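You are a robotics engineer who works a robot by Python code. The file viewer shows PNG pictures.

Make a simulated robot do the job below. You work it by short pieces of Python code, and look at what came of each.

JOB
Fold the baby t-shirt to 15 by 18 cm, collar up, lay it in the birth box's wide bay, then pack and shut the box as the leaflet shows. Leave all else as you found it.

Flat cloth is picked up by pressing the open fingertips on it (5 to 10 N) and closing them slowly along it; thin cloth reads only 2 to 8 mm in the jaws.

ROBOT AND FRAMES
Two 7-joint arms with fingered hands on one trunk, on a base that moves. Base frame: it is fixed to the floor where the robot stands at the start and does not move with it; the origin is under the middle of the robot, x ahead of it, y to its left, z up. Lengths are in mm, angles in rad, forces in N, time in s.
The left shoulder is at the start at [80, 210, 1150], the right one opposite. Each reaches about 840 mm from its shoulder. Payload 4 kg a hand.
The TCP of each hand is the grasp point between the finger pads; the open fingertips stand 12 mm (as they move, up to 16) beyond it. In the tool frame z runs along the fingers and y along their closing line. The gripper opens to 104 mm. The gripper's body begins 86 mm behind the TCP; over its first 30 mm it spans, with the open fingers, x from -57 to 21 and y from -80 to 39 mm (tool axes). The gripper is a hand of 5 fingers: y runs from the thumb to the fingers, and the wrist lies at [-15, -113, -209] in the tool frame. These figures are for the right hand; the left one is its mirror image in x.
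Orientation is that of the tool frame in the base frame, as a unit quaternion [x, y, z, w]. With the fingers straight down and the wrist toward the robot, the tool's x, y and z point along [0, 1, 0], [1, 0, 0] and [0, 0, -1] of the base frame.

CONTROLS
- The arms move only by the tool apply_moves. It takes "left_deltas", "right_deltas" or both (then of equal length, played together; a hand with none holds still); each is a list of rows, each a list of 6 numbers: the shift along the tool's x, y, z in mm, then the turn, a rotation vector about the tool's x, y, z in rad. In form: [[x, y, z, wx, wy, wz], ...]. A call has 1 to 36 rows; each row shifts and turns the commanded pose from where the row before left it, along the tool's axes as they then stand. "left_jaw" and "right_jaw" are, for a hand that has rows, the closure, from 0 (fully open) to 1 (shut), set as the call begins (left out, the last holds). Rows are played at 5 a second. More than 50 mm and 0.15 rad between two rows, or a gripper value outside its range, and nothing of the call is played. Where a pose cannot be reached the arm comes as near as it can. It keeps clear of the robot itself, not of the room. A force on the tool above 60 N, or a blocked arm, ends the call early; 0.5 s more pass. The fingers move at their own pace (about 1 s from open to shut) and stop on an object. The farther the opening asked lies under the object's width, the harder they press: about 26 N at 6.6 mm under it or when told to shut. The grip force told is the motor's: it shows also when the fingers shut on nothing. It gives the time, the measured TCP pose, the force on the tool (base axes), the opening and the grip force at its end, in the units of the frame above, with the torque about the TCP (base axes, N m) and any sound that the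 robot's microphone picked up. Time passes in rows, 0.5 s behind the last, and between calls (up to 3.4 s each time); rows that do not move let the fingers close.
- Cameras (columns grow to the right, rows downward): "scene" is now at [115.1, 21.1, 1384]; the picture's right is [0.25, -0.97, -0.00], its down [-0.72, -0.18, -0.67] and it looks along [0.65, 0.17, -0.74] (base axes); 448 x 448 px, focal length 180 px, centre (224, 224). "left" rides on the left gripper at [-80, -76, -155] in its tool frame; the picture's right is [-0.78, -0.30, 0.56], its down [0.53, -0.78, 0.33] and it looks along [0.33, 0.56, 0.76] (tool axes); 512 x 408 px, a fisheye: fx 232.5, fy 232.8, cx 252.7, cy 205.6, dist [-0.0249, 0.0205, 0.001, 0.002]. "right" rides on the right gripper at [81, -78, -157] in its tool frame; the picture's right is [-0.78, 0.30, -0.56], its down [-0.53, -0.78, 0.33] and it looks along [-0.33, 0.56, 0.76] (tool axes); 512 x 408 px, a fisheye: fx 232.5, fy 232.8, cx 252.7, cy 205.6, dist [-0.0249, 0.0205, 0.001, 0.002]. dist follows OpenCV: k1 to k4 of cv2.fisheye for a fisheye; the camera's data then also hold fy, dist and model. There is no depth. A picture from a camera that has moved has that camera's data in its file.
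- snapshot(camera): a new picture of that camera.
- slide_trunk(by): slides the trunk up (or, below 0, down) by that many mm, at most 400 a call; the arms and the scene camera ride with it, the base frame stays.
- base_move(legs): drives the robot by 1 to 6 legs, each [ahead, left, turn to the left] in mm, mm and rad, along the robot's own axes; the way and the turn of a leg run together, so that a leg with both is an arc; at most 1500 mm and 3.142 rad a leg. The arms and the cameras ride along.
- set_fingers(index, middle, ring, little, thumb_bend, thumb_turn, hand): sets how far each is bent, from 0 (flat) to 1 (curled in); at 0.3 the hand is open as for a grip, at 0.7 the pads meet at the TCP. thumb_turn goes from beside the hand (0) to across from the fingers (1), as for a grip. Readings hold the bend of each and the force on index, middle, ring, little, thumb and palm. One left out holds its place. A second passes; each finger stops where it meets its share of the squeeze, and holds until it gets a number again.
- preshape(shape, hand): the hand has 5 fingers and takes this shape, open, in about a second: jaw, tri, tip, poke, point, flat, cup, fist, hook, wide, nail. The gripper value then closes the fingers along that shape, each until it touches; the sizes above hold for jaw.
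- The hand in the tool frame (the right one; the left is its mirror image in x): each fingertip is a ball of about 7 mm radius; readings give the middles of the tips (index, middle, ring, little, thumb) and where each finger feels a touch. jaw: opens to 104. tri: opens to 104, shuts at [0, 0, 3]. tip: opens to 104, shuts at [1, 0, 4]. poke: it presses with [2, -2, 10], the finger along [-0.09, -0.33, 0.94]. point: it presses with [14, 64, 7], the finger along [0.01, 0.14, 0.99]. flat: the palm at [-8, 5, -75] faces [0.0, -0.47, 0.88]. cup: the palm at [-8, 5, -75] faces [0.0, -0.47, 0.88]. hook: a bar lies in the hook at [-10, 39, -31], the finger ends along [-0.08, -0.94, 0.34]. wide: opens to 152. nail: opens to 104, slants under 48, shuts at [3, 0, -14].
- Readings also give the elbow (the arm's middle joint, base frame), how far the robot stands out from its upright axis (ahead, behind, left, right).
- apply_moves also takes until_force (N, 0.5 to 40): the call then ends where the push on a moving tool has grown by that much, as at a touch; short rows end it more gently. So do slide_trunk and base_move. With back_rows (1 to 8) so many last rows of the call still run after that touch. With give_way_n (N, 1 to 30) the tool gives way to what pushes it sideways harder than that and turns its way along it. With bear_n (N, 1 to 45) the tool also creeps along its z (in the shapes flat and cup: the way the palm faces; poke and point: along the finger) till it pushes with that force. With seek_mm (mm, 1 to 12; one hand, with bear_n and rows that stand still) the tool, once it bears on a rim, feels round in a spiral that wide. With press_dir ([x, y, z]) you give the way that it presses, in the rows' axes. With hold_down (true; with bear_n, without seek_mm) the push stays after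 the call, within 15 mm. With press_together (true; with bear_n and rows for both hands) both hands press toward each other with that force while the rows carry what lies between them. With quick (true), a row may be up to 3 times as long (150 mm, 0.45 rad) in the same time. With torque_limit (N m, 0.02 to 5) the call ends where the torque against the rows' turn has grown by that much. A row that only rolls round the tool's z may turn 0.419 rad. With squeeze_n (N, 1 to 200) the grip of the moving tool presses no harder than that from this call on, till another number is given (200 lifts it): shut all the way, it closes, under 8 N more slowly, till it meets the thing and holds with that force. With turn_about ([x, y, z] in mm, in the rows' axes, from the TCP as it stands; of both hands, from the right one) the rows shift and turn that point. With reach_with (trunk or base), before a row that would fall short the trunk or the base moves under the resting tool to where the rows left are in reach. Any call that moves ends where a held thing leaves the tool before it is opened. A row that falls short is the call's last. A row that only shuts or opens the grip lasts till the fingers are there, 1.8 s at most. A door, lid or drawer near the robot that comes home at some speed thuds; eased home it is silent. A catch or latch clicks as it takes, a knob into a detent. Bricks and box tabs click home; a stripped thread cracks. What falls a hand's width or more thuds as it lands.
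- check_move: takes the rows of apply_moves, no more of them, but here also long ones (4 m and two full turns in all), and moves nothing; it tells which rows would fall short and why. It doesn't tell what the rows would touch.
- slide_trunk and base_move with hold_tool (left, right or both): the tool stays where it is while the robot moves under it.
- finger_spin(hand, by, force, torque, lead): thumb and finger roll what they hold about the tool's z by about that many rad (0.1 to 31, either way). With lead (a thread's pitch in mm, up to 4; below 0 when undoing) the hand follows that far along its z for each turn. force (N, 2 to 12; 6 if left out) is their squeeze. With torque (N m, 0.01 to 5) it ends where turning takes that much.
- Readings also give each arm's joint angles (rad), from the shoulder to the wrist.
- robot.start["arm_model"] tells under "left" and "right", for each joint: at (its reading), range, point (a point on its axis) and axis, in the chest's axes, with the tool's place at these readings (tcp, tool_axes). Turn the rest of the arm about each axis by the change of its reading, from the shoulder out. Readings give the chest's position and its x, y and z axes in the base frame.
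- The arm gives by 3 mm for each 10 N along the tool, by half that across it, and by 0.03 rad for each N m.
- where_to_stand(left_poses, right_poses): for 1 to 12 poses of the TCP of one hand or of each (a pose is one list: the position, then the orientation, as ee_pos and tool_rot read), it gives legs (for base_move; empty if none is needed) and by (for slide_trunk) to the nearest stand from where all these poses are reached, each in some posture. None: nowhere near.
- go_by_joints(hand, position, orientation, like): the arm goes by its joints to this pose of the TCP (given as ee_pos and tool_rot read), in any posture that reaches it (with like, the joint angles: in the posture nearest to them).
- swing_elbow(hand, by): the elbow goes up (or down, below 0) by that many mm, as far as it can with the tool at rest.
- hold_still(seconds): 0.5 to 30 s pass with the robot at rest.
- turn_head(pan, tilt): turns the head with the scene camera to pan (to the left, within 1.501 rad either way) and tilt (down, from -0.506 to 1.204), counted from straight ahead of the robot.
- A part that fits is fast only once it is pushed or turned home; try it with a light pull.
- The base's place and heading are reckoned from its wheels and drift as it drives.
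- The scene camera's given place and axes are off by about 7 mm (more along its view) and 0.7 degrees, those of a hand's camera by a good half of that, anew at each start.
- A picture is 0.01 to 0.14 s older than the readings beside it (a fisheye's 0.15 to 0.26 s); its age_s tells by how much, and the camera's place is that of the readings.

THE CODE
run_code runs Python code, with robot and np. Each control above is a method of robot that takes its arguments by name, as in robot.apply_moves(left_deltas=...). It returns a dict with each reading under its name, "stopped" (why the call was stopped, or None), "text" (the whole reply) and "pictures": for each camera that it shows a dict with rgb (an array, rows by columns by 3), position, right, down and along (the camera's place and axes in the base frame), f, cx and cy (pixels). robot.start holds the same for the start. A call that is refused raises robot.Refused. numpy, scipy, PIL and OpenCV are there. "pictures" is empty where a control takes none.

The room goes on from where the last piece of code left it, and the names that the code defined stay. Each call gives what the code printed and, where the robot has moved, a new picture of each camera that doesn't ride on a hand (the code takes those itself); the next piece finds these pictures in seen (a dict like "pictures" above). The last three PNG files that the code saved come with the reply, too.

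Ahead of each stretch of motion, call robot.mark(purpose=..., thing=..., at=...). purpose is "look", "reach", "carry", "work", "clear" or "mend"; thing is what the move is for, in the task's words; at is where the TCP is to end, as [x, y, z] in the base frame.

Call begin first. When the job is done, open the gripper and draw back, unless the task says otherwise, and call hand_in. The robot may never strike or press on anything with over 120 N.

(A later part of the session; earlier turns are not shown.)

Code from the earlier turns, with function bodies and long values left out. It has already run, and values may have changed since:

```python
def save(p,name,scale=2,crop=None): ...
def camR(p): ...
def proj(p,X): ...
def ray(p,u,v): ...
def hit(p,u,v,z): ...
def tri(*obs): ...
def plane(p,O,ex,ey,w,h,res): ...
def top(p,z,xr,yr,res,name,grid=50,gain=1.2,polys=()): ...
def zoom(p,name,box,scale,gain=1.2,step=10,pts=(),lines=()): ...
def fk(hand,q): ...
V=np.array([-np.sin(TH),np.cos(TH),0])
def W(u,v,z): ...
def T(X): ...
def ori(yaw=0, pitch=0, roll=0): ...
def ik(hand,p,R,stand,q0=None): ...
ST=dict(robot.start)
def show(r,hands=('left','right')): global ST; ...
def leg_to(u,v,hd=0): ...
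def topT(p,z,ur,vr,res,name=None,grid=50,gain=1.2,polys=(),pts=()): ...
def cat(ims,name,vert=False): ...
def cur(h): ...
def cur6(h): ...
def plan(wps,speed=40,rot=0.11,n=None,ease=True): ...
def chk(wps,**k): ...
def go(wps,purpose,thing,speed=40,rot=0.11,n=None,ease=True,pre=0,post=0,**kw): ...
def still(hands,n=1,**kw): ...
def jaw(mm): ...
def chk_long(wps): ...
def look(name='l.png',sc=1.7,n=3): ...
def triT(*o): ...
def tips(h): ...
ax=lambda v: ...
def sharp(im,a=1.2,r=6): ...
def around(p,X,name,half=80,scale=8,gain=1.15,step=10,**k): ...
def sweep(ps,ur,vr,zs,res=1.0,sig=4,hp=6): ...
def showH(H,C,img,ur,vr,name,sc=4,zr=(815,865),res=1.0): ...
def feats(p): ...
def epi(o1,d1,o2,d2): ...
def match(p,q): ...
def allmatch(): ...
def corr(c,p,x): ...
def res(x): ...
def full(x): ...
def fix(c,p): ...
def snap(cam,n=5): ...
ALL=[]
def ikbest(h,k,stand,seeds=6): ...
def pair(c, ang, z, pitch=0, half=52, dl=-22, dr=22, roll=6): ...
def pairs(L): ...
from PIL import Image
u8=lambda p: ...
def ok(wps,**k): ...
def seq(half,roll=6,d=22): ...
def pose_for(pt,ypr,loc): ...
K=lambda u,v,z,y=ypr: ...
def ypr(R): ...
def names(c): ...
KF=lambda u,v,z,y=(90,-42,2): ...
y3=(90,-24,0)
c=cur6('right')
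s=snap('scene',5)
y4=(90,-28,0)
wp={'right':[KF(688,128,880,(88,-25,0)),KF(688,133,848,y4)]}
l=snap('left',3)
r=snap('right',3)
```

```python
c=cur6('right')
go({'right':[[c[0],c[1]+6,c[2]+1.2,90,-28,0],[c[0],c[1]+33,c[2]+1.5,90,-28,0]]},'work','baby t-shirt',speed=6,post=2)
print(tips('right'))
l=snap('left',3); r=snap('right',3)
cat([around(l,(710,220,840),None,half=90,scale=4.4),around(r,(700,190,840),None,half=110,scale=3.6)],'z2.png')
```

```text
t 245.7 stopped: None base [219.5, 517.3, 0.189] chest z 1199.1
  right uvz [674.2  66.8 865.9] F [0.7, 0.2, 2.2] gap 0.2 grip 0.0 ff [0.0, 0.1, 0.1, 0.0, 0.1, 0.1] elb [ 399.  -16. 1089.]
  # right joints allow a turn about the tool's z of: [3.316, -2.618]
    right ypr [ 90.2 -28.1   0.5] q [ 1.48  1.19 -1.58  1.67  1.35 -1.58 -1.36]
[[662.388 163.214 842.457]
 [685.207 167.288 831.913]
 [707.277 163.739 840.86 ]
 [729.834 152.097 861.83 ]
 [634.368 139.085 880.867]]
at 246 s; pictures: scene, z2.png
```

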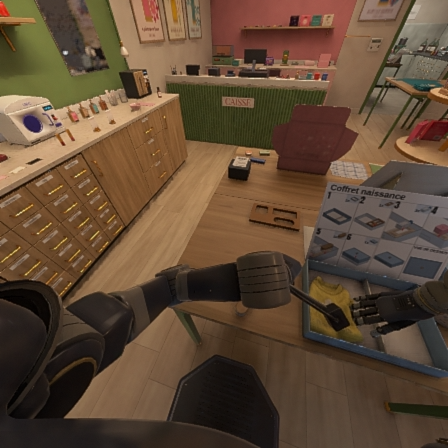

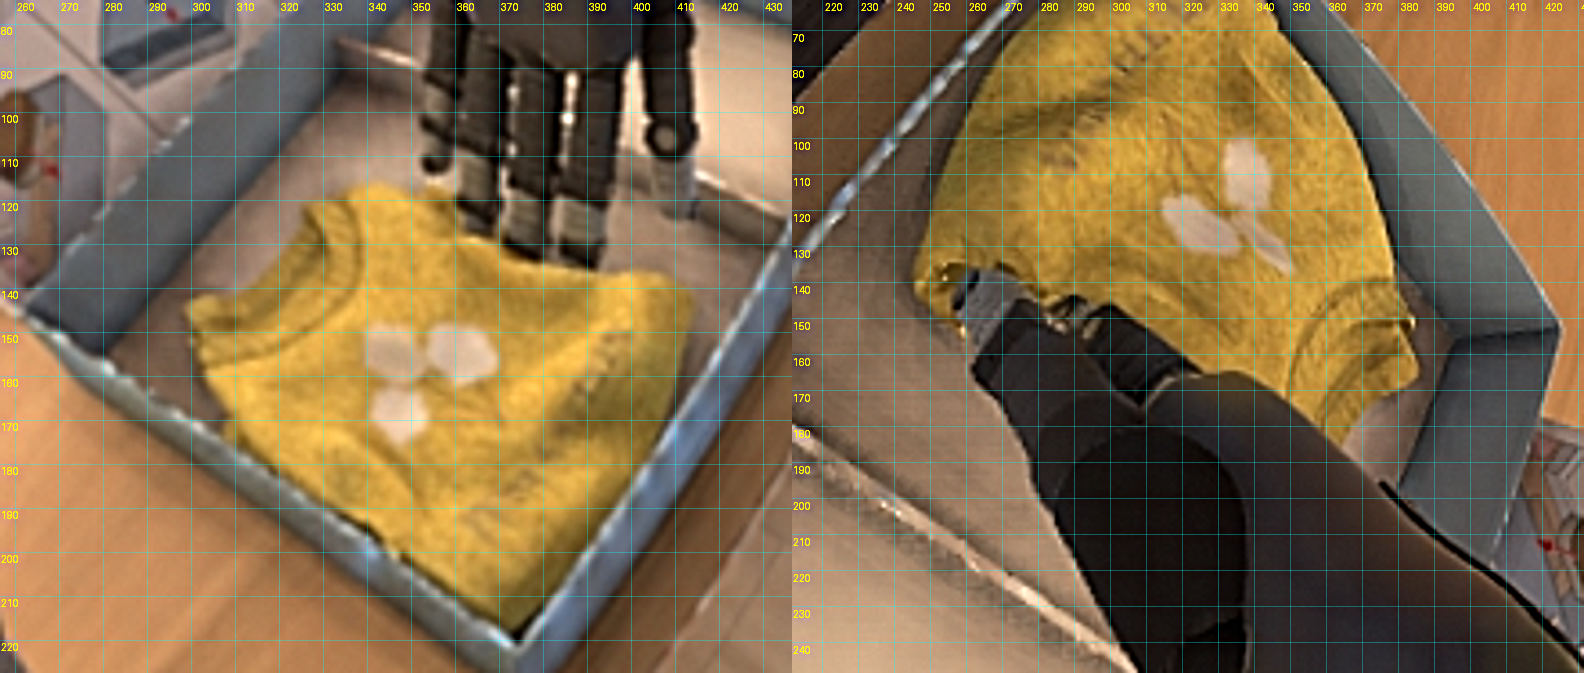

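```python
wp={'right':[KF(686,167,842,y4),KF(687,156,862,y4),KF(688,135,895,y4),KF(700,120,945,(75,-15,0))]}
if ok(wp,speed=16): go(wp,'clear','baby t-shirt',speed=16,post=1)
s=snap('scene',5);l=snap('left',5); r=snap('right',5)
cat([around(l,(710,220,840),None,half=90,scale=4.4),around(r,(710,220,840),None,half=100,scale=4)],'z2.png')
cat([topT(p_,835,(580,850),(60,320),0.45,gain=1.3) for p_ in (s,l,r)],'z.png')
```

```text
10 rows: ok
t 248.1 stopped: None base [219.5, 517.3, 0.189] chest z 1198.8
  right uvz [662.   20.4 957. ] F [-0.3, -1.2, 1.0] gap 0.2 grip 0.1 ff [0.0, 0.1, 0.0, 0.1, 0.0, 0.0] elb [ 368.  -23. 1114.]
  # right joints allow a turn about the tool's z of: [4.189, -2.094]
    right ypr [ 75.2 -15.4  -0.1] q [ 1.59  1.3  -1.32  1.53  1.66 -1.73 -1.34]
at 248 s; pictures: scene, z2.png, z.png
```

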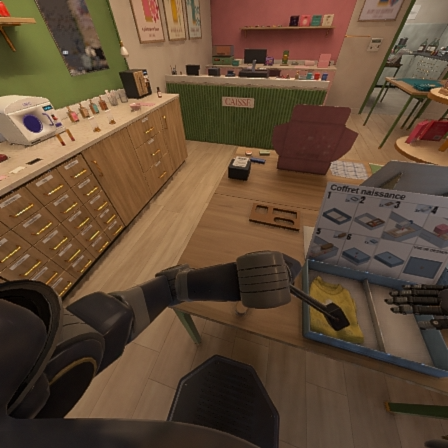

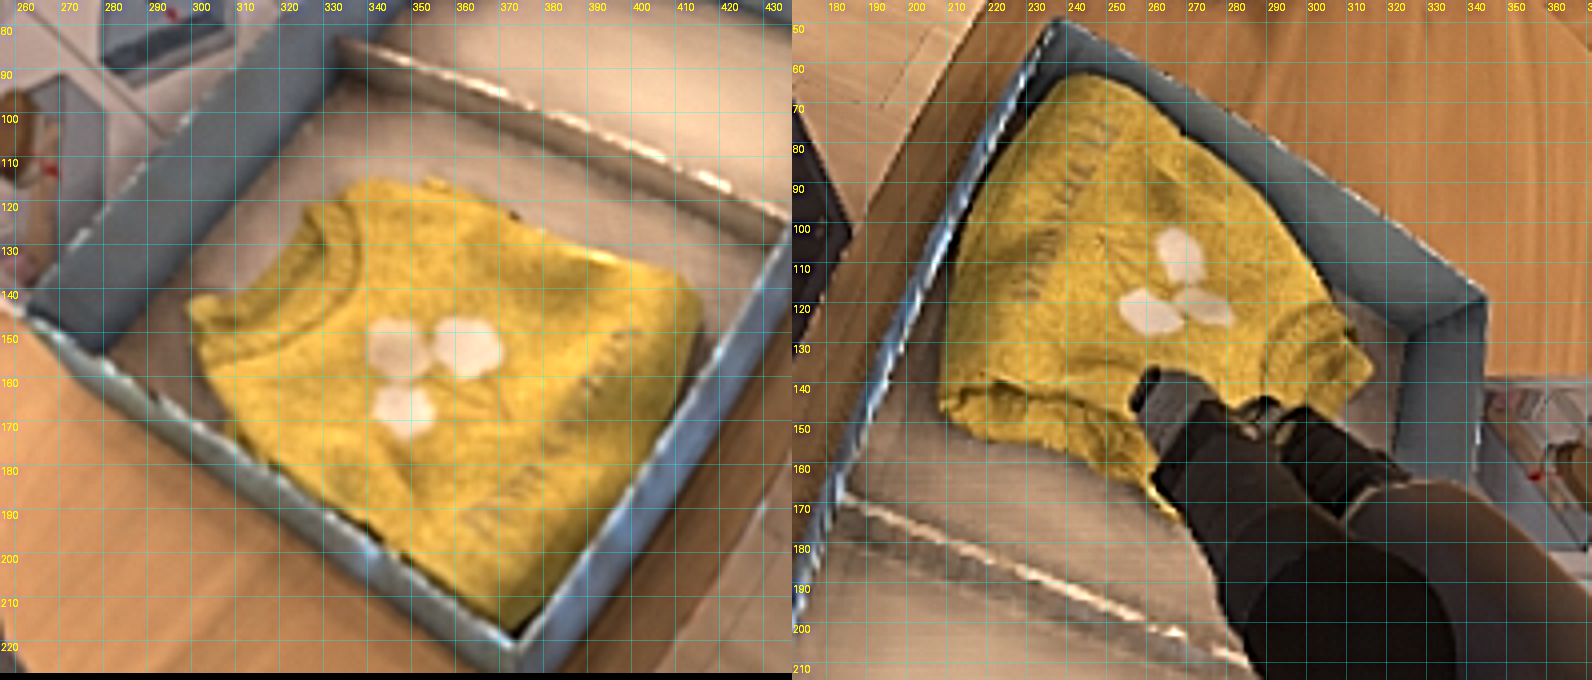

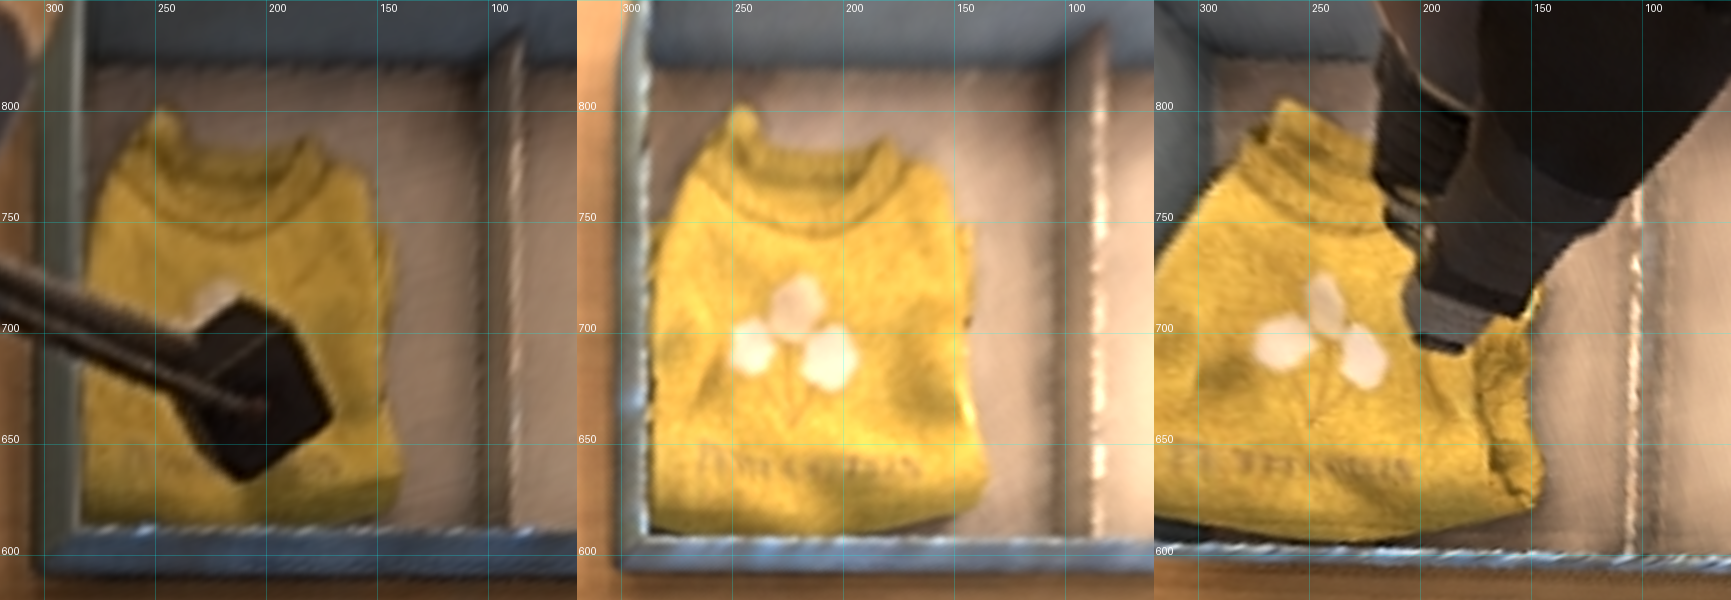

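```python
def hitv(p_,a,b,v):
    d=ray(p_,a,b); o=np.array(p_['position']); t=(v-T(o)[1])/(d@V); return T(o+t*d).round(1)
for px in [(243,63),(255,67),(268,77),(280,85),(290,94),(298,106),(305,118)]: print(px,hitv(r,*px,292),hitv(r,*px,286))
print('rim', hitv(r,280,72,297),hitv(r,320,99,297))
print('flowers',triT((l,346.5,168),(r,268.5,108.5)),triT((l,362,154),(r,261,122)),triT((l,346,154),(r,274,120)))
print('collar tip',triT((l,299,143),(r,316,137)))
ur,vr=(590,810),(120,300)
H_,C_,img=sweep([l,s],ur,vr,np.arange(820,885,1.5),sig=5)
H2,C2,img2=sweep([l,r],ur,vr,np.arange(820,885,1.5),sig=5)
showH(H2,C2,img2*1.2,ur,vr,'z.png',sc=4,zr=(820,880))
```

```text
(243, 63) [619.  292.  872.1] [618.  286.  877.5]
(255, 67) [638.4 292.  876.6] [637.  286.  881.8]
(268, 77) [665.9 292.  870.9] [663.9 286.  876.4]
(280, 85) [690.8 292.  868.7] [688.3 286.  874.2]
(290, 94) [715.8 292.  862.5] [712.8 286.  868.1]
(298, 106) [744.9 292.  847.2] [741.3 286.  853.1]
(305, 118) [775.9 292.  829.3] [771.6 286.  835.6]
rim [676.1 297.  889.6] [762.1 297.  887.4]
flowers (array([689.2, 248.7, 849.5]), [0.2, 0.2]) (array([682.1, 215.6, 850.9]), [0.3, 0.3]) (array([702.4, 230. , 852.9]), [0.2, 0.2])
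collar tip (array([795.2, 250.4, 845.6]), [0.0, 0.0])
at 248 s; pictures: z.png
```

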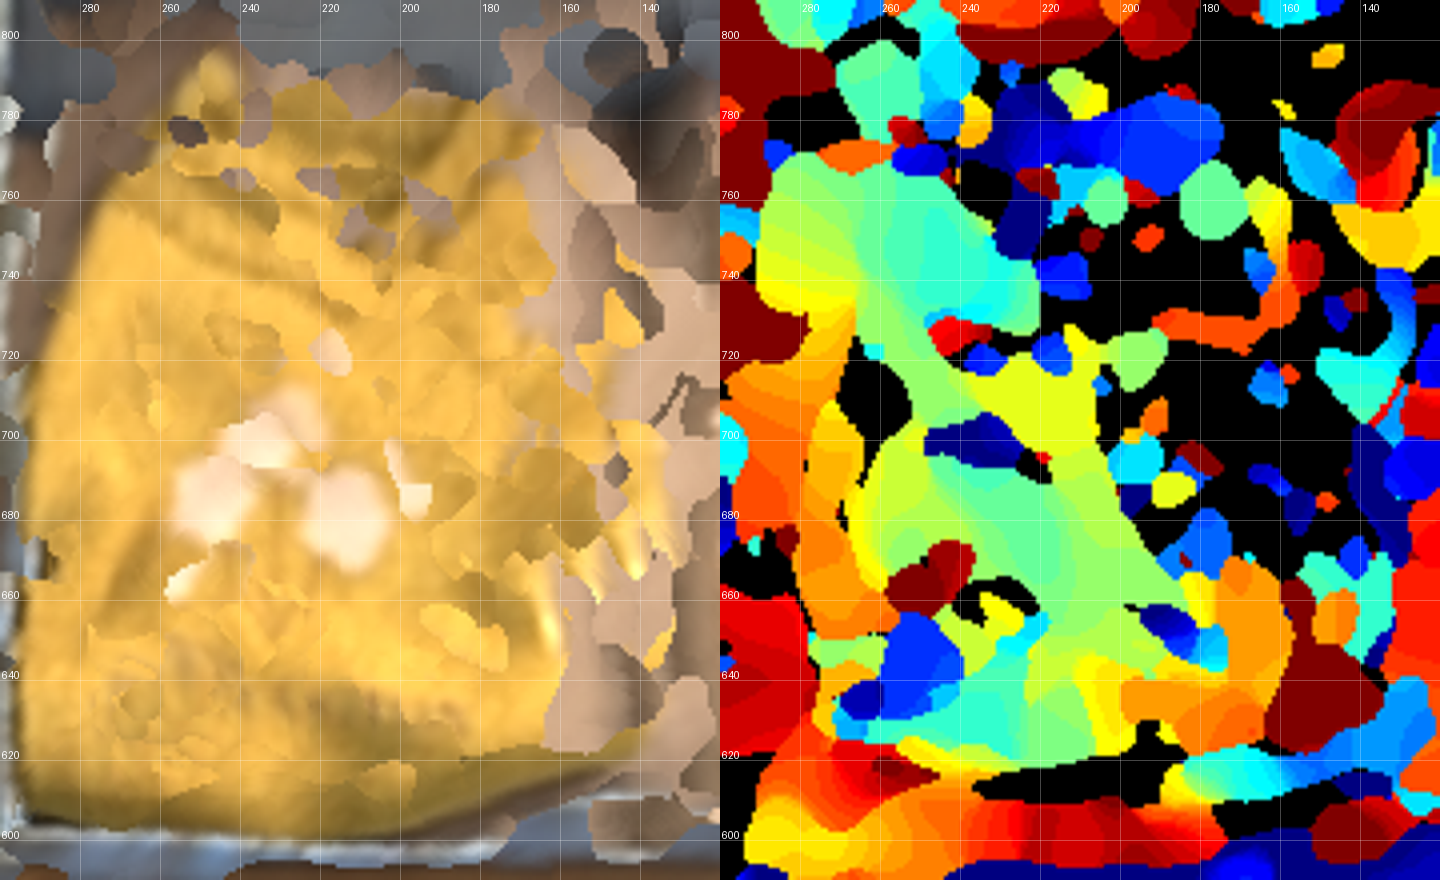

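```python
for st in [(306,471,1,1200),(306,471,1,1120),(340,450,0,1200),(370,430,0,1200),(370,500,0,1200),(370,500,0,1140)]:
    for pit in (0,8,15):
        k=[1081,395,836,0,pit,0]; q=ik('right',W(*k[:3]),ori(*k[3:]),st,[0.5,0.9,-0.4,1.0,0.5,-1.2,0])
        print(st,pit,round(q[1],1),round(q[2],2),q[0].round(2),T(q[3]).round())
print(ST['stands out'],ST['trunk travel left (down, up)'])
cat([topT(p_,834,(980,1180),(280,580),0.38,gain=1.4,grid=20) for p_ in (s,l)],'z.png')
```

```text
(306, 471, 1, 1200) 0 9.8 0.0 [-0.17  1.3  -1.08  0.03  0.87 -0.66  0.34] [ 672.  297. 1110.]
(306, 471, 1, 1200) 8 0.0 0.21 [-0.1   1.18 -0.75  0.25  0.35 -0.63  0.5 ] [ 659.  282. 1073.]
(306, 471, 1, 1200) 15 0.0 0.42 [-0.06  1.04 -0.63  0.45  0.06 -0.6   0.63] [ 639.  270. 1036.]
(306, 471, 1, 1120) 0 0.2 0.08 [-0.16  1.39 -0.31  0.12  0.14 -0.87  0.29] [ 675.  309. 1047.]
(306, 471, 1, 1120) 8 0.0 0.46 [-0.02  1.22 -0.75  0.49  0.36 -0.87  0.49] [ 665.  260. 1005.]
(306, 471, 1, 1120) 15 0.0 0.63 [ 0.03  1.12 -0.78  0.66  0.22 -0.82  0.61] [651. 244. 977.]
(340, 450, 0, 1200) 0 0.0 0.25 [-0.16  1.19 -0.65  0.28  0.34 -0.82  0.46] [ 689.  271. 1074.]
(340, 450, 0, 1200) 8 0.0 0.51 [-0.08  1.05 -0.72  0.54  0.19 -0.79  0.62] [ 671.  246. 1038.]
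(340, 450, 0, 1200) 15 0.0 0.64 [-0.03  0.96 -0.76  0.67  0.03 -0.73  0.75] [ 655.  233. 1016.]
(370, 430, 0, 1200) 0 0.0 0.52 [-0.09  1.09 -0.81  0.56  0.35 -0.95  0.61] [ 708.  229. 1050.]
(370, 430, 0, 1200) 8 0.0 0.7 [-0.03  0.98 -0.83  0.74  0.17 -0.89  0.74] [ 690.  213. 1022.]
(370, 430, 0, 1200) 15 0.0 0.8 [-0.01  0.88 -0.79  0.84 -0.03 -0.83  0.82] [670. 208. 999.]
(370, 500, 0, 1200) 0 0.0 0.66 [ 0.06  1.   -0.7   0.7   0.31 -0.98  0.45] [ 691.  263. 1027.]
(370, 500, 0, 1200) 8 0.0 0.82 [ 0.15  0.92 -0.82  0.86  0.22 -0.89  0.58] [ 673.  242. 1007.]
(370, 500, 0, 1200) 15 0.0 0.92 [ 0.16  0.81 -0.77  0.95  0.04 -0.8   0.64] [651. 243. 984.]
(370, 500, 0, 1140) 0 0.0 0.77 [ 0.07  1.06 -0.66  0.81  0.32 -1.14  0.42] [700. 259. 980.]
(370, 500, 0, 1140) 8 0.0 0.93 [ 0.18  0.99 -0.83  0.97  0.28 -1.04  0.56] [685. 232. 965.]
(370, 500, 0, 1140) 15 0.0 1.03 [ 0.22  0.91 -0.85  1.07  0.15 -0.95  0.63] [667. 226. 945.]
[434.0, 270.0, 283.0, 563.0] [-574.0, 266.0]
at 248 s; pictures: z.png
```

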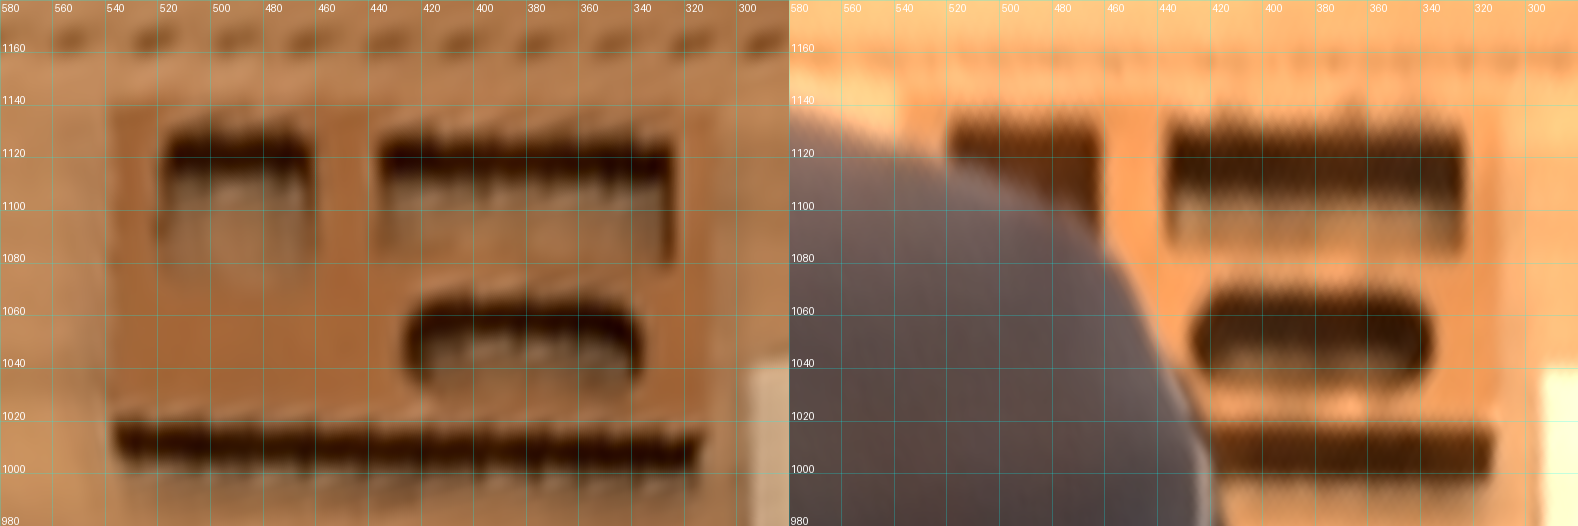

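```python
pr=fix('right',ALL[71][1])
# tool pose then
pt_=W(646,139.8,868.2); Rt=ori(21.6,-7,7.1)
def tool_hit(p_,a,b,x0=0):
    o=Rt.T@(np.array(p_['position'])-pt_); d=Rt.T@ray(p_,a,b); t=(x0-o[0])/d[0]; return (o+t*d).round(1)
print(Rt.T@(np.array(pr['position'])-pt_))
for px in [(235,262),(242,272),(252,274),(262,282),(270,290),(285,291),(300,286),(320,280)]: print(px,tool_hit(pr,*px,0),tool_hit(pr,*px,-6))
pl_=fix('left',ALL[70][1])
print(Rt.T@(np.array(pl_['position'])-pt_))
for px in [(345,170),(352,155),(356,140),(364,130),(369,118),(366,105)]: print(px,tool_hit(pl_,*px,0))
zoom(pr,'z.png',(200,180,380,330),5)
print(Rt.T@(W(626,144.5,892.4)-pt_))
```

```text
[  81.938  -79.027 -156.059]
(235, 262) [ 0.  -5.5 25.8] [-6.  -0.1 39.1]
(242, 272) [  0.  -18.3   5.8] [ -6.  -13.9  17.7]
(252, 274) [  0.  -22.2 -10.9] [ -6.  -18.   -0.3]
(262, 282) [  0.  -30.5 -27.6] [ -6.  -26.9 -18.1]
(270, 290) [  0.  -37.3 -39.3] [ -6.  -34.2 -30.8]
(285, 291) [  0.  -39.  -54.1] [ -6.  -36.1 -46.7]
(300, 286) [ -0.  -37.  -65.7] [ -6.  -34.  -59.1]
(320, 280) [  0.  -35.3 -79.6] [ -6.  -32.1 -74. ]
[ 115.658  -75.291 -162.208]
(345, 170) [  0.  -10.2  22.8]
(352, 155) [  0.  -21.2  -3.1]
(356, 140) [  0.  -27.8 -23.8]
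(364, 130) [  0.  -36.  -36.3]
(369, 118) [  0.  -41.3 -49.1]
(366, 105) [  0.  -40.8 -60.8]
[ 14.357 -19.689 -20.346]
at 248 s; pictures: z.png
```

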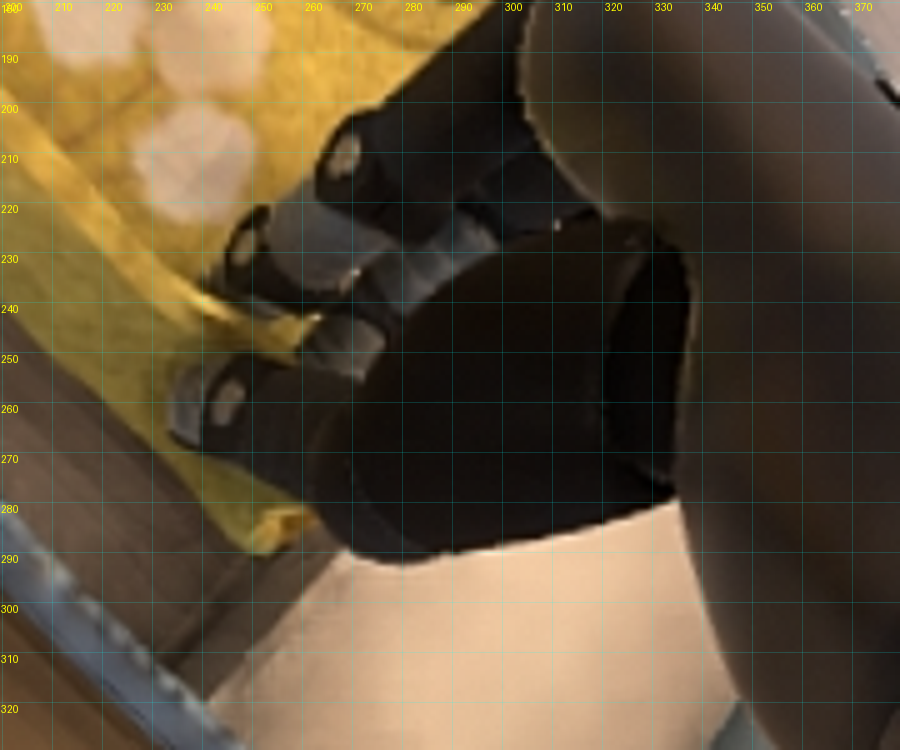

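```python
robot.mark(purpose='reach',thing='insert',at=W(1075,400,834).round(1).tolist())
show(robot.base_move(legs=[leg_to(366,473,0.8)]))
show(robot.preshape(shape='jaw',hand='right'),hands=['right'])
print(cur6('right'),cur6('left'))
wp={'right':[[780,230,1000,40,-5,0],[880,390,985,10,3,0],[1000,402,930,0,3,0],[1050,402,895,0,3,0]],'left':[[690,560,1005,-22,0,0],[690,660,1010,-25,0,0],[700,690,1010,-25,0,0],[700,692,1010,-25,0,0]]}
ok(wp,speed=40)
```

```text
t 249.7 stopped: None base [279.0, 532.6, 0.192] chest z 1199.1
  left uvz [697.5 402.6 989.2] F [-0.8, 0.1, 0.9] gap 13.5 grip 0.1 ff [0.1, 0.0, 0.1, 0.1, 0.1, 0.0] elb [643. 669. 976.]
  right uvz [721.2  22.4 955.6] F [-0.4, 1.0, -0.9] gap 0.2 grip 0.0 ff [0.0, 0.1, 0.1, 0.1, 0.0, 0.0] elb [ 428.  -19. 1114.]
t 250.6 stopped: None base [278.8, 532.5, 0.192] chest z 1199.1
  right uvz [721.1  22.2 955.5] F [0.3, -0.1, -0.8] gap 96.2 grip 0.1 ff [0.0, 0.1, 0.0, 0.0, 0.1, 0.0] elb [ 428.  -19. 1114.]
[721.077  22.194 955.5    75.338 -15.528  -0.054] [697.417 402.42  989.3   -21.727  -0.17   -3.114]
18 rows: ok
at 251 s; pictures: scene
```

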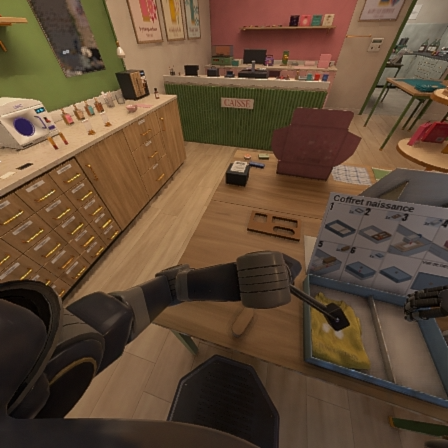

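```python
go(wp,'reach','insert',speed=40,right_jaw=jaw(27),post=1)
s=snap('scene',3);l=snap('left',5); r=snap('right',5)
cat([topT(p_,836,(980,1180),(280,580),0.38,gain=1.3,grid=20) for p_ in (l,r)],'z.png')
cat([around(l,(1075,425,830),None,half=70,scale=5.5),around(r,(1075,425,830),None,half=130,scale=3)],'z2.png')
```

```text
t 255.3 stopped: None base [278.8, 532.5, 0.192] chest z 1198.4
  right uvz [1050.   399.7  895.5] F [-0.2, -0.7, 0.8] gap 27.0 grip 0.1 ff [0.1, 0.1, 0.1, 0.0, 0.0, 0.0] elb [ 716.  171. 1102.]
  left uvz [ 701.8  690.6 1008.9] F [-1.1, -0.7, 0.6] gap 13.5 grip 0.1 ff [0.0, 0.0, 0.0, 0.0, 0.0, 0.0] elb [ 454.  944. 1040.]
  # left joints allow a turn about the tool's z of: [3.84, -0.349]
  # right joints allow a turn about the tool's z of: [1.222, -1.396]
    right ypr [-0.1  3.   0.1] q [ 0.3   1.25 -1.41  1.05  0.69 -1.06  0.89]
    left ypr [-25.   -0.1  -0.1] q [ 1.42  1.03 -1.18  2.42  1.22 -1.6   0.31]
at 255 s; pictures: scene, z.png, z2.png
```

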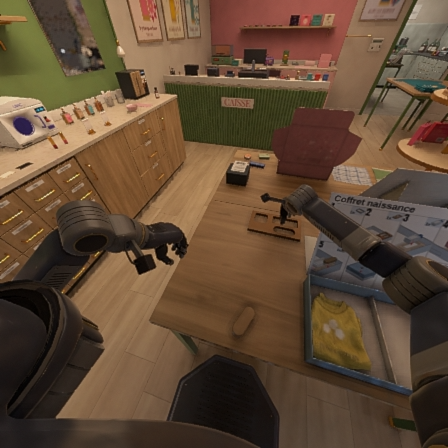

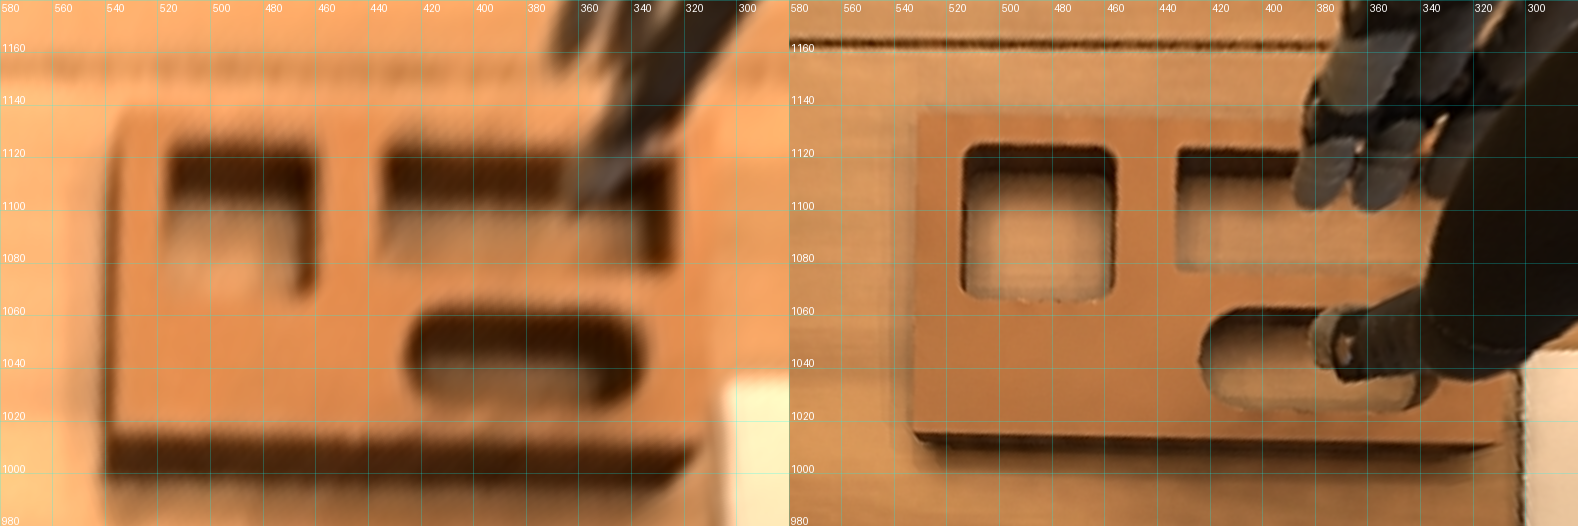

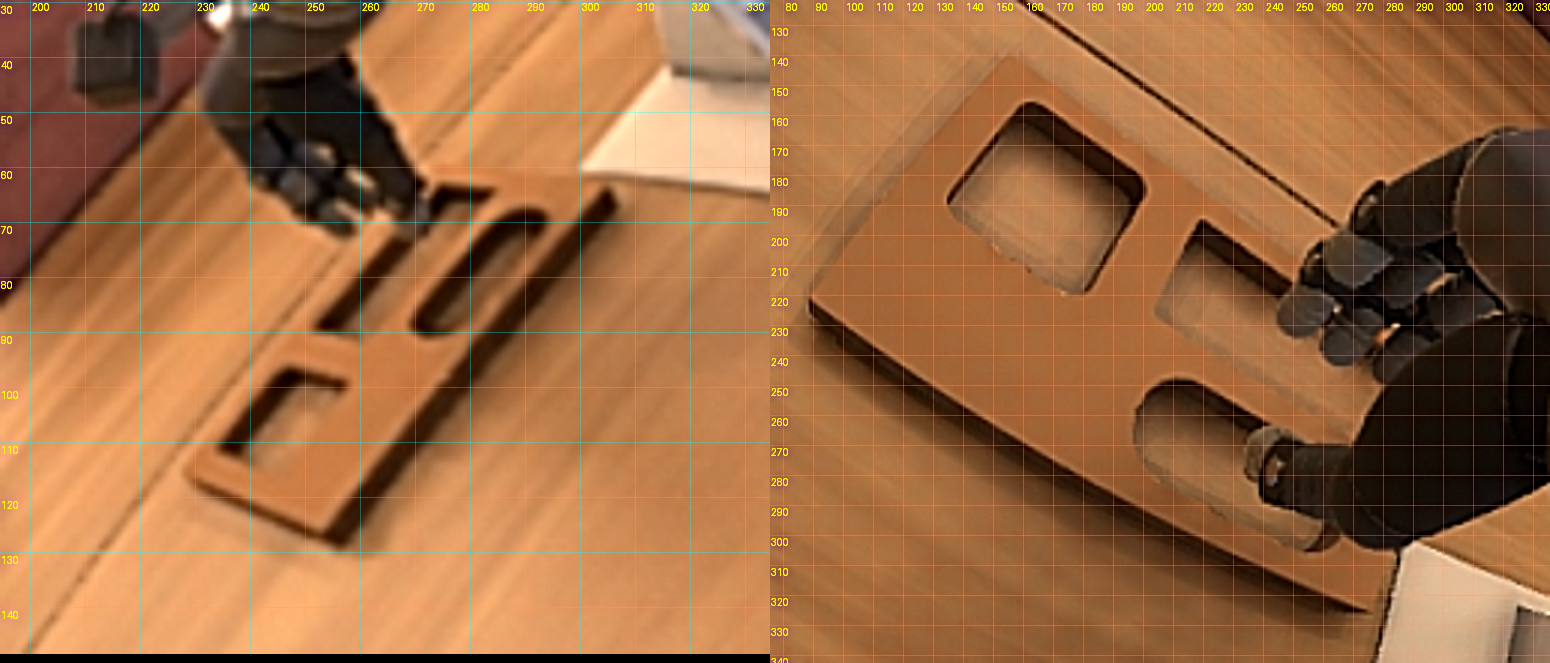

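```python
li,ri=l,r
print('near-left top',triT((l,253,126),(r,88.5,221)),' near-right top',triT((l,305,63),(r,275,325)),'soap far-left',triT((l,233.5,111.5),(r,161,155)),'bottle far-left',triT((l,251.5,89.7),(r,219,194.5)))
for z in (834,836,838):
    print(z,[T(hit(r,*px,z))[:2].round(1).tolist() for px in [(88.5,221),(275,325),(156,139.5)]])
topT(r,836,(990,1150),(295,555),0.17,'z.png',gain=1.4,grid=10)
```

```text
near-left top (array([1017.1,  534.6,  835. ]), [0.6, 1.6])  near-right top (array([1012.2,  311.2,  835.1]), [0.2, 0.4]) soap far-left (array([1125.9,  515.1,  834.3]), [0.6, 1.5]) bottle far-left (array([1126. ,  432.7,  833.4]), [0.4, 1.0])
834 [[1016.5, 533.5], [1012.5, 309.6], [1139.1, 530.6]]
836 [[1016.0, 533.0], [1012.0, 311.3], [1137.5, 530.2]]
838 [[1015.5, 532.5], [1011.6, 312.9], [1135.8, 529.7]]
at 255 s; pictures: z.png
```

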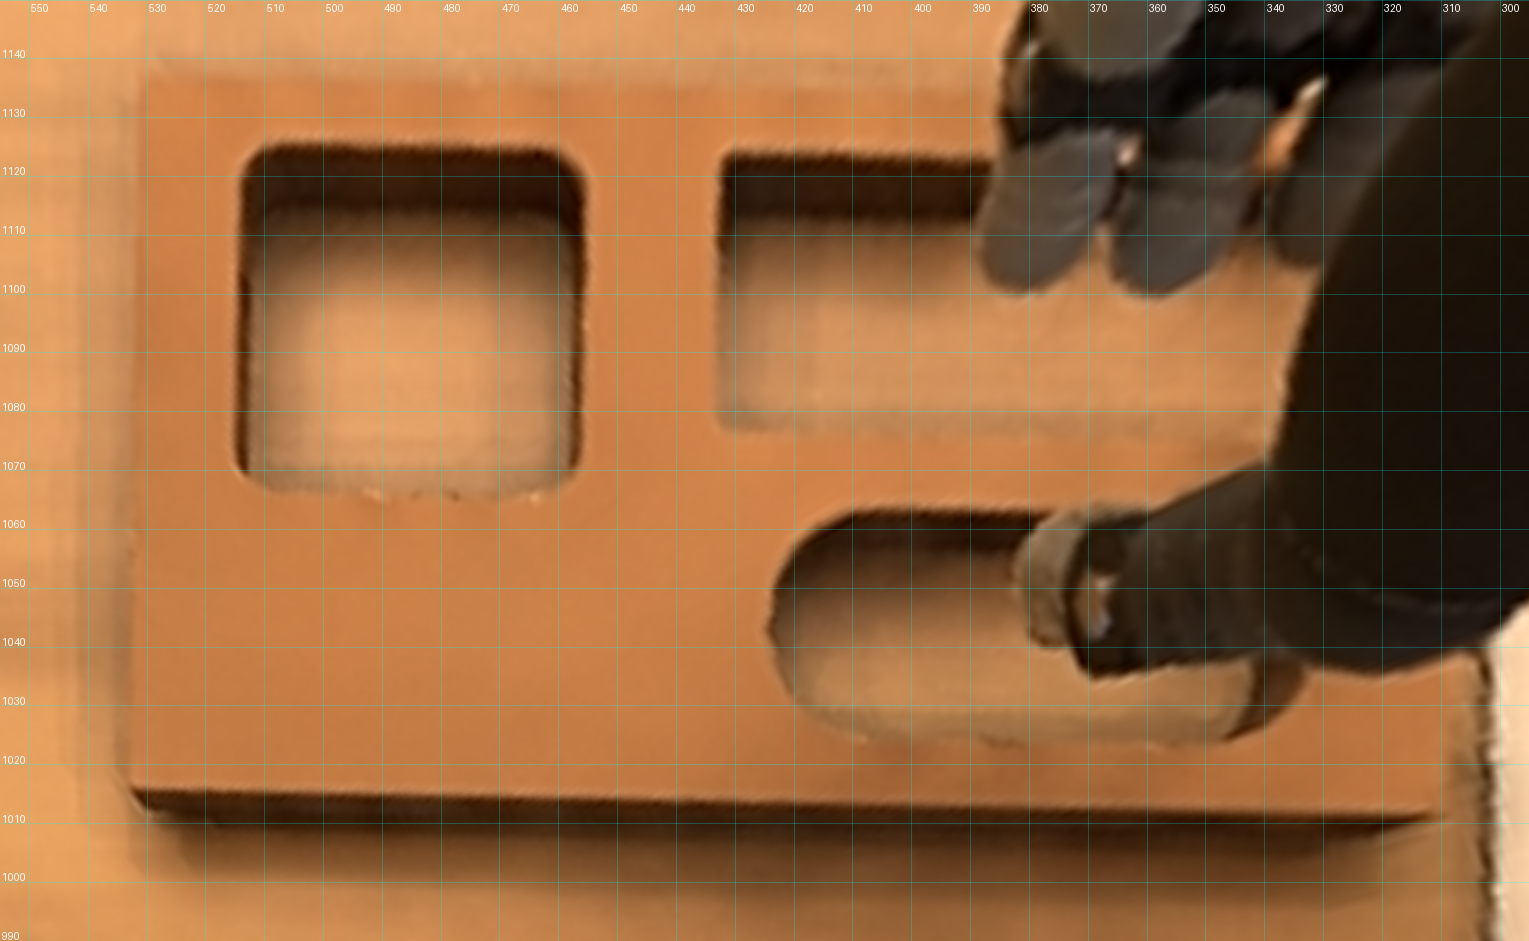

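```python
wp={'right':[[1068,400,862,-1.1,2,0],[1070.5,400,845,-1.1,2,0]]}
if ok(wp,speed=20):
    go(wp,'reach','insert',speed=20)
    go({'right':[[1070.5,400,831.5,-1.1,2,0]]},'reach','insert',speed=6,until_force=4)
print(tips('right'))
r=snap('right',3); topT(r,835,(990,1150),(295,555),0.25,'z.png',gain=1.4,grid=10)
```

```text
5 rows: ok
t 256.7 stopped: None base [278.8, 532.5, 0.192] chest z 1198.4
  right uvz [1072.   401.5  847.3] F [-0.1, -0.7, 0.4] gap 27.0 grip 0.1 ff [0.0, 0.0, 0.0, 0.0, 0.0, 0.0] elb [ 720.  199. 1084.]
  # right joints allow a turn about the tool's z of: [0.873, -1.047]
    right ypr [-1.3  2.  -0.2] q [ 0.19  1.2  -1.39  0.81  0.68 -0.92  0.84]
t 258.4 stopped: stopped in row 5 (right hand): the force on the tool changed by as much as was asked; the commanded pose now lies on the row's line, as far along as the tool got base [278.8, 532.5, 0.192] chest z 1197.1
  right uvz [1069.7  399.5  831.3] F [0.5, 0.7, 0.4] gap 26.9 grip 0.2 ff [0.0, 0.0, 0.0, 0.0, 0.1, 0.1] elb [ 717.  198. 1084.]
  # right joints allow a turn about the tool's z of: [0.873, -1.047]
  # stopped in row 5 (right hand): the force on the tool changed by as much as was asked; the commanded pose now lies on the row's line, as far along as the tool got
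    right ypr [-1.3  2.  -0.2] q [ 0.2   1.19 -1.43  0.8   0.69 -0.9   0.86]
[[1091.235  404.169  827.73 ]
 [1091.045  387.571  828.405]
 [1090.529  371.097  832.77 ]
 [1092.205  356.904  844.505]
 [1049.075  399.605  828.375]]
at 258 s; pictures: scene, z.png
```

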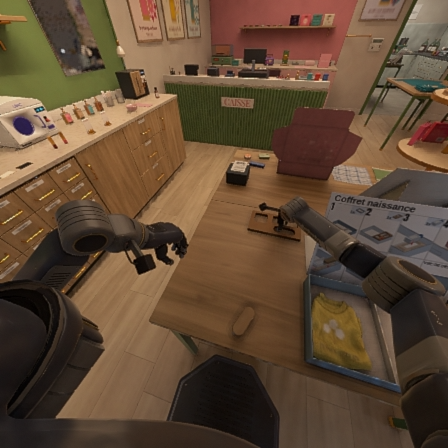

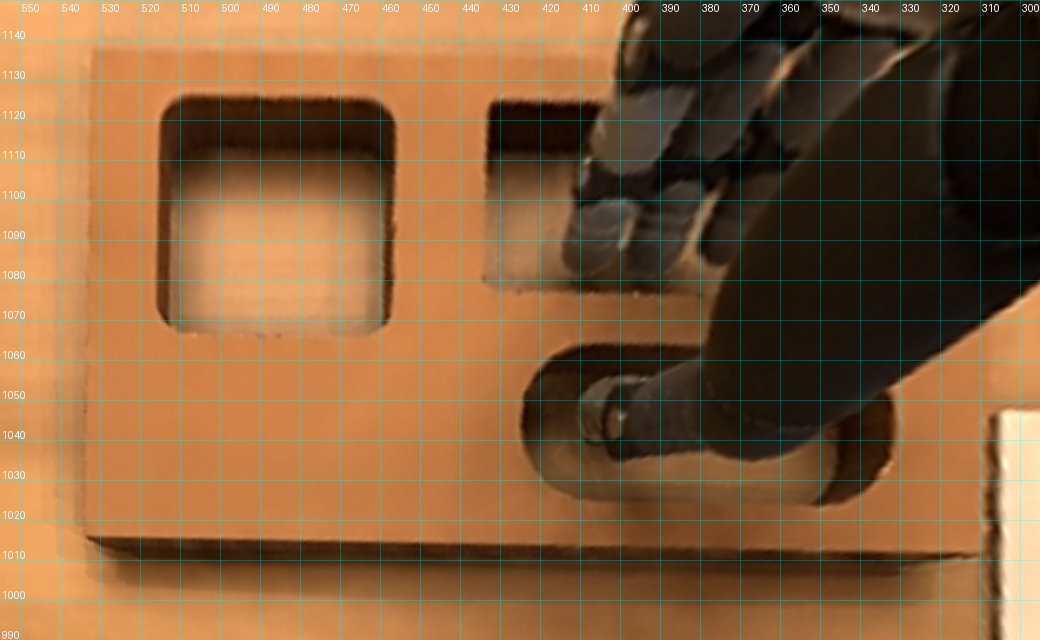

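```python
robot.mark(purpose='reach',thing='insert',at=W(1070,400,831.5).round(1).tolist())
still(('right',),2,right_jaw=1.0,squeeze_n=20)
print(tips('right'))
r=snap('right',3); rg=r; topT(r,835,(990,1150),(295,555),0.25,'z.png',gain=1.4,grid=10)
G6=cur6('right'); print(G6)
```

```text
t 259.9 stopped: None base [278.8, 532.5, 0.192] chest z 1197.2
  right uvz [1069.6  399.4  831.3] F [0.0, 0.5, 0.4] gap 6.0 grip 19.8 ff [10.7, 5.6, 2.6, 0.0, 18.8, 0.0] elb [ 717.  198. 1083.]
  # right joints allow a turn about the tool's z of: [0.873, -1.047]
[[1079.804  405.068  828.029]
 [1078.497  387.587  827.167]
 [1076.931  371.131  831.395]
 [1074.347  356.626  842.881]
 [1057.293  400.303  828.063]]
[1069.571  399.379  831.3     -1.101    2.013   -0.238]
at 260 s; pictures: scene, z.png
```

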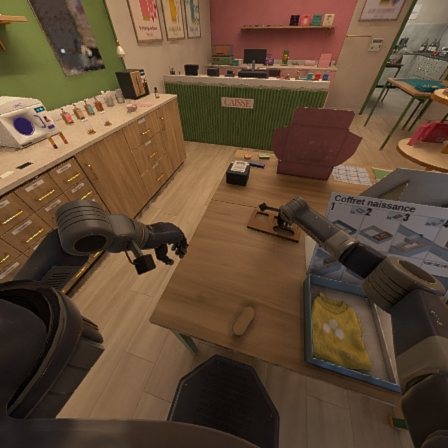

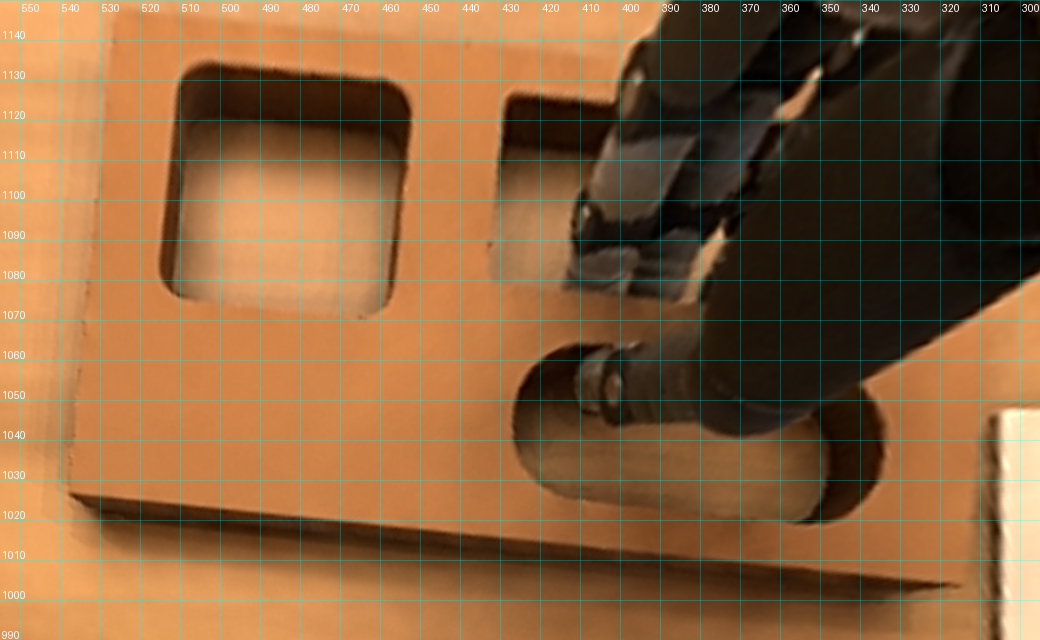

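```python
go({'right':[[1068,404,850,-1.1,2,0],[1045,422,890,-1.1,2,0]]},'carry','insert',speed=16,post=2)
l=snap('left',3); r=snap('right',3)
c=cur6('right'); dz=c[2]-G6[2]
topT(r,835+dz,(960,1130),(310,580),0.25,'z.png',gain=1.4,grid=10)
around(l,(1045,440,890),'z2.png',half=70,scale=6); print(ST['right_mean force'],ST['right_moment'])
```

```text
t 261.8 stopped: None base [278.8, 532.5, 0.192] chest z 1197.2
  right uvz [1045.8  423.4  891.5] F [0.1, -0.6, 0.1] gap 5.5 grip 19.9 ff [11.2, 6.0, 2.2, 0.1, 19.4, 0.0] elb [ 723.  187. 1099.]
  # right joints allow a turn about the tool's z of: [1.047, -1.396]
    right ypr [-1.2  1.8  0.2] q [ 0.23  1.25 -1.39  1.01  0.68 -1.09  0.92]
[0.08, -0.24, -0.43] [-0.01, 0.0, 0.01]
at 262 s; pictures: scene, z.png, z2.png
```

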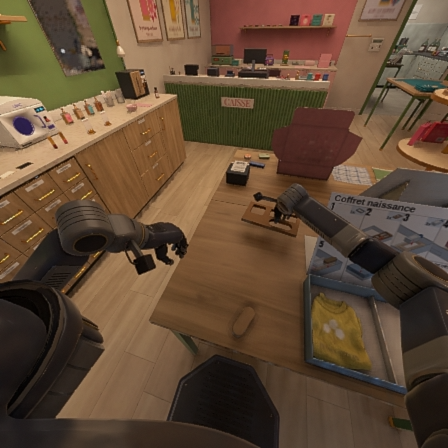

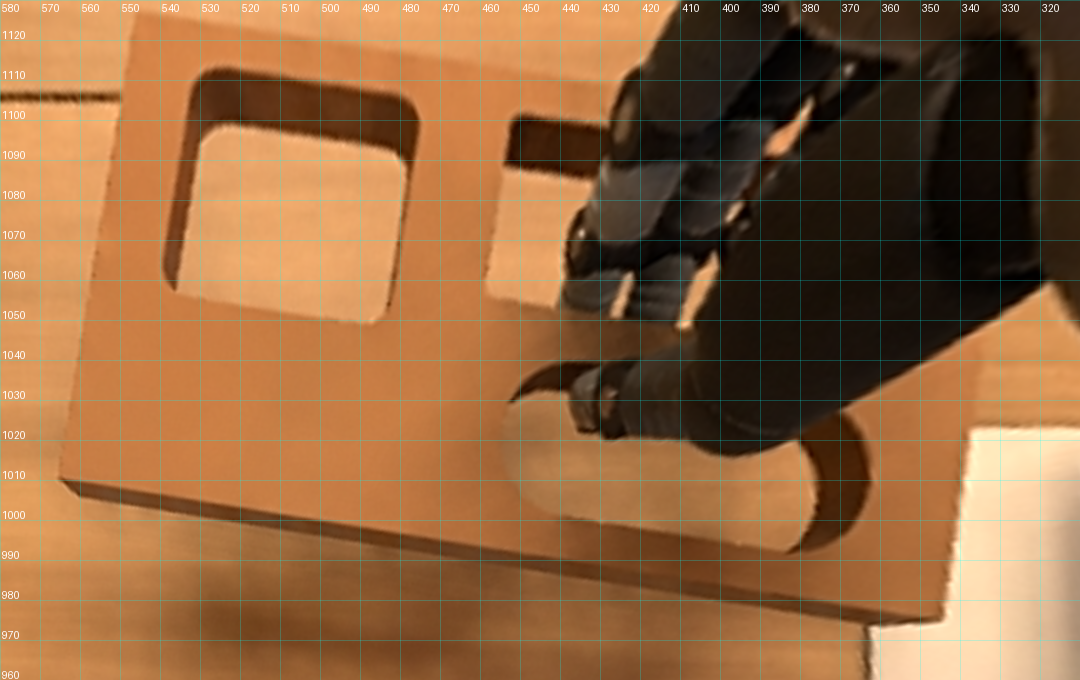

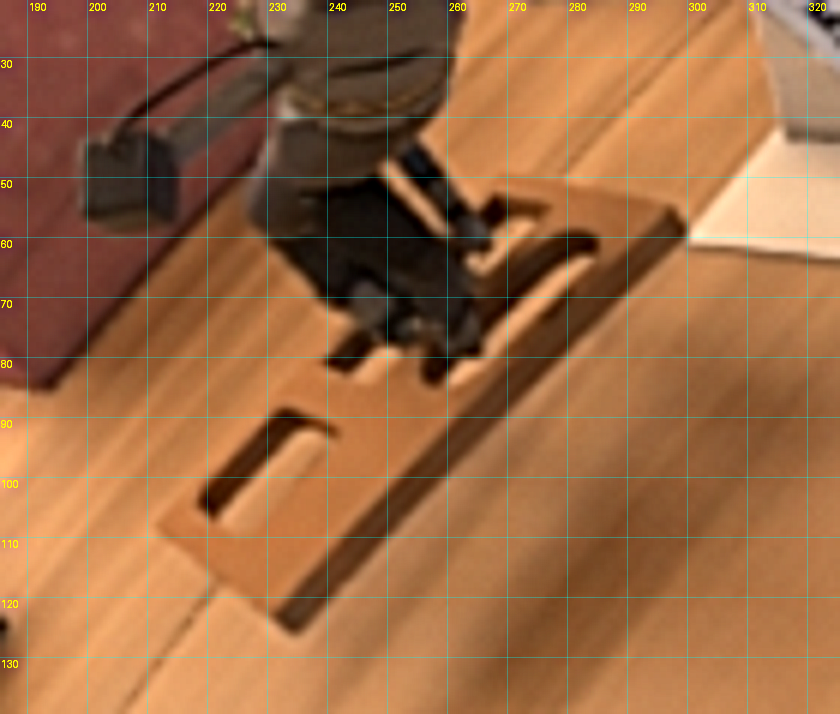

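```python
wp={'right':[[960,440,925,0,2,0],[850,440,955,30,2,0],[800,410,960,75,2,0],[789,393,960,98,2,0]]}
if ok(wp,speed=32):
    go(wp,'carry','insert',speed=32)
    robot.mark(purpose='carry',thing='insert',at=W(739,30,960).round(1).tolist())
    show(robot.base_move(legs=[leg_to(316,110,0.8)]))
print(cur6('right'),cur6('left'))
s=snap('scene',5);l=snap('left',5); r=snap('right',5)
Image.fromarray(u8(s)).resize((896,896),Image.LANCZOS).save('s.png')
Image.fromarray(np.hstack([u8(l),u8(r)])).resize((1536,612),Image.LANCZOS).save('lr.png')
```

```text
20 rows: ok
t 266.1 stopped: None base [278.8, 532.5, 0.192] chest z 1196.9
  right uvz [789.3 390.1 959.8] F [0.5, -0.2, -0.7] gap 6.3 grip 19.9 ff [10.8, 6.8, 2.9, 0.0, 20.3, 0.1] elb [ 629.   47. 1107.]
  # right joints allow a turn about the tool's z of: [3.316, -2.443]
    right ypr [98.5  1.9 -0.2] q [ 0.83  1.27 -1.41  1.68  1.82 -1.32 -0.92]
t 268.6 stopped: None base [292.0, 160.6, 0.199] chest z 1196.8
  left uvz [ 647.5  324.5 1009.6] F [0.1, -1.0, 0.8] gap 13.5 grip 0.1 ff [0.0, 0.0, 0.0, 0.0, 0.1, 0.0] elb [ 403.  573. 1040.]
  right uvz [738.6  25.3 960.5] F [0.8, -0.2, -1.1] gap 5.5 grip 20.1 ff [9.2, 6.7, 2.4, 0.0, 18.4, 0.1] elb [ 581. -323. 1106.]
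[738.584  25.293 960.5    98.747   2.092   0.003] [ 647.492  324.523 1009.6    -24.407    0.091   -0.07 ]
at 269 s; pictures: scene, s.png, lr.png
```

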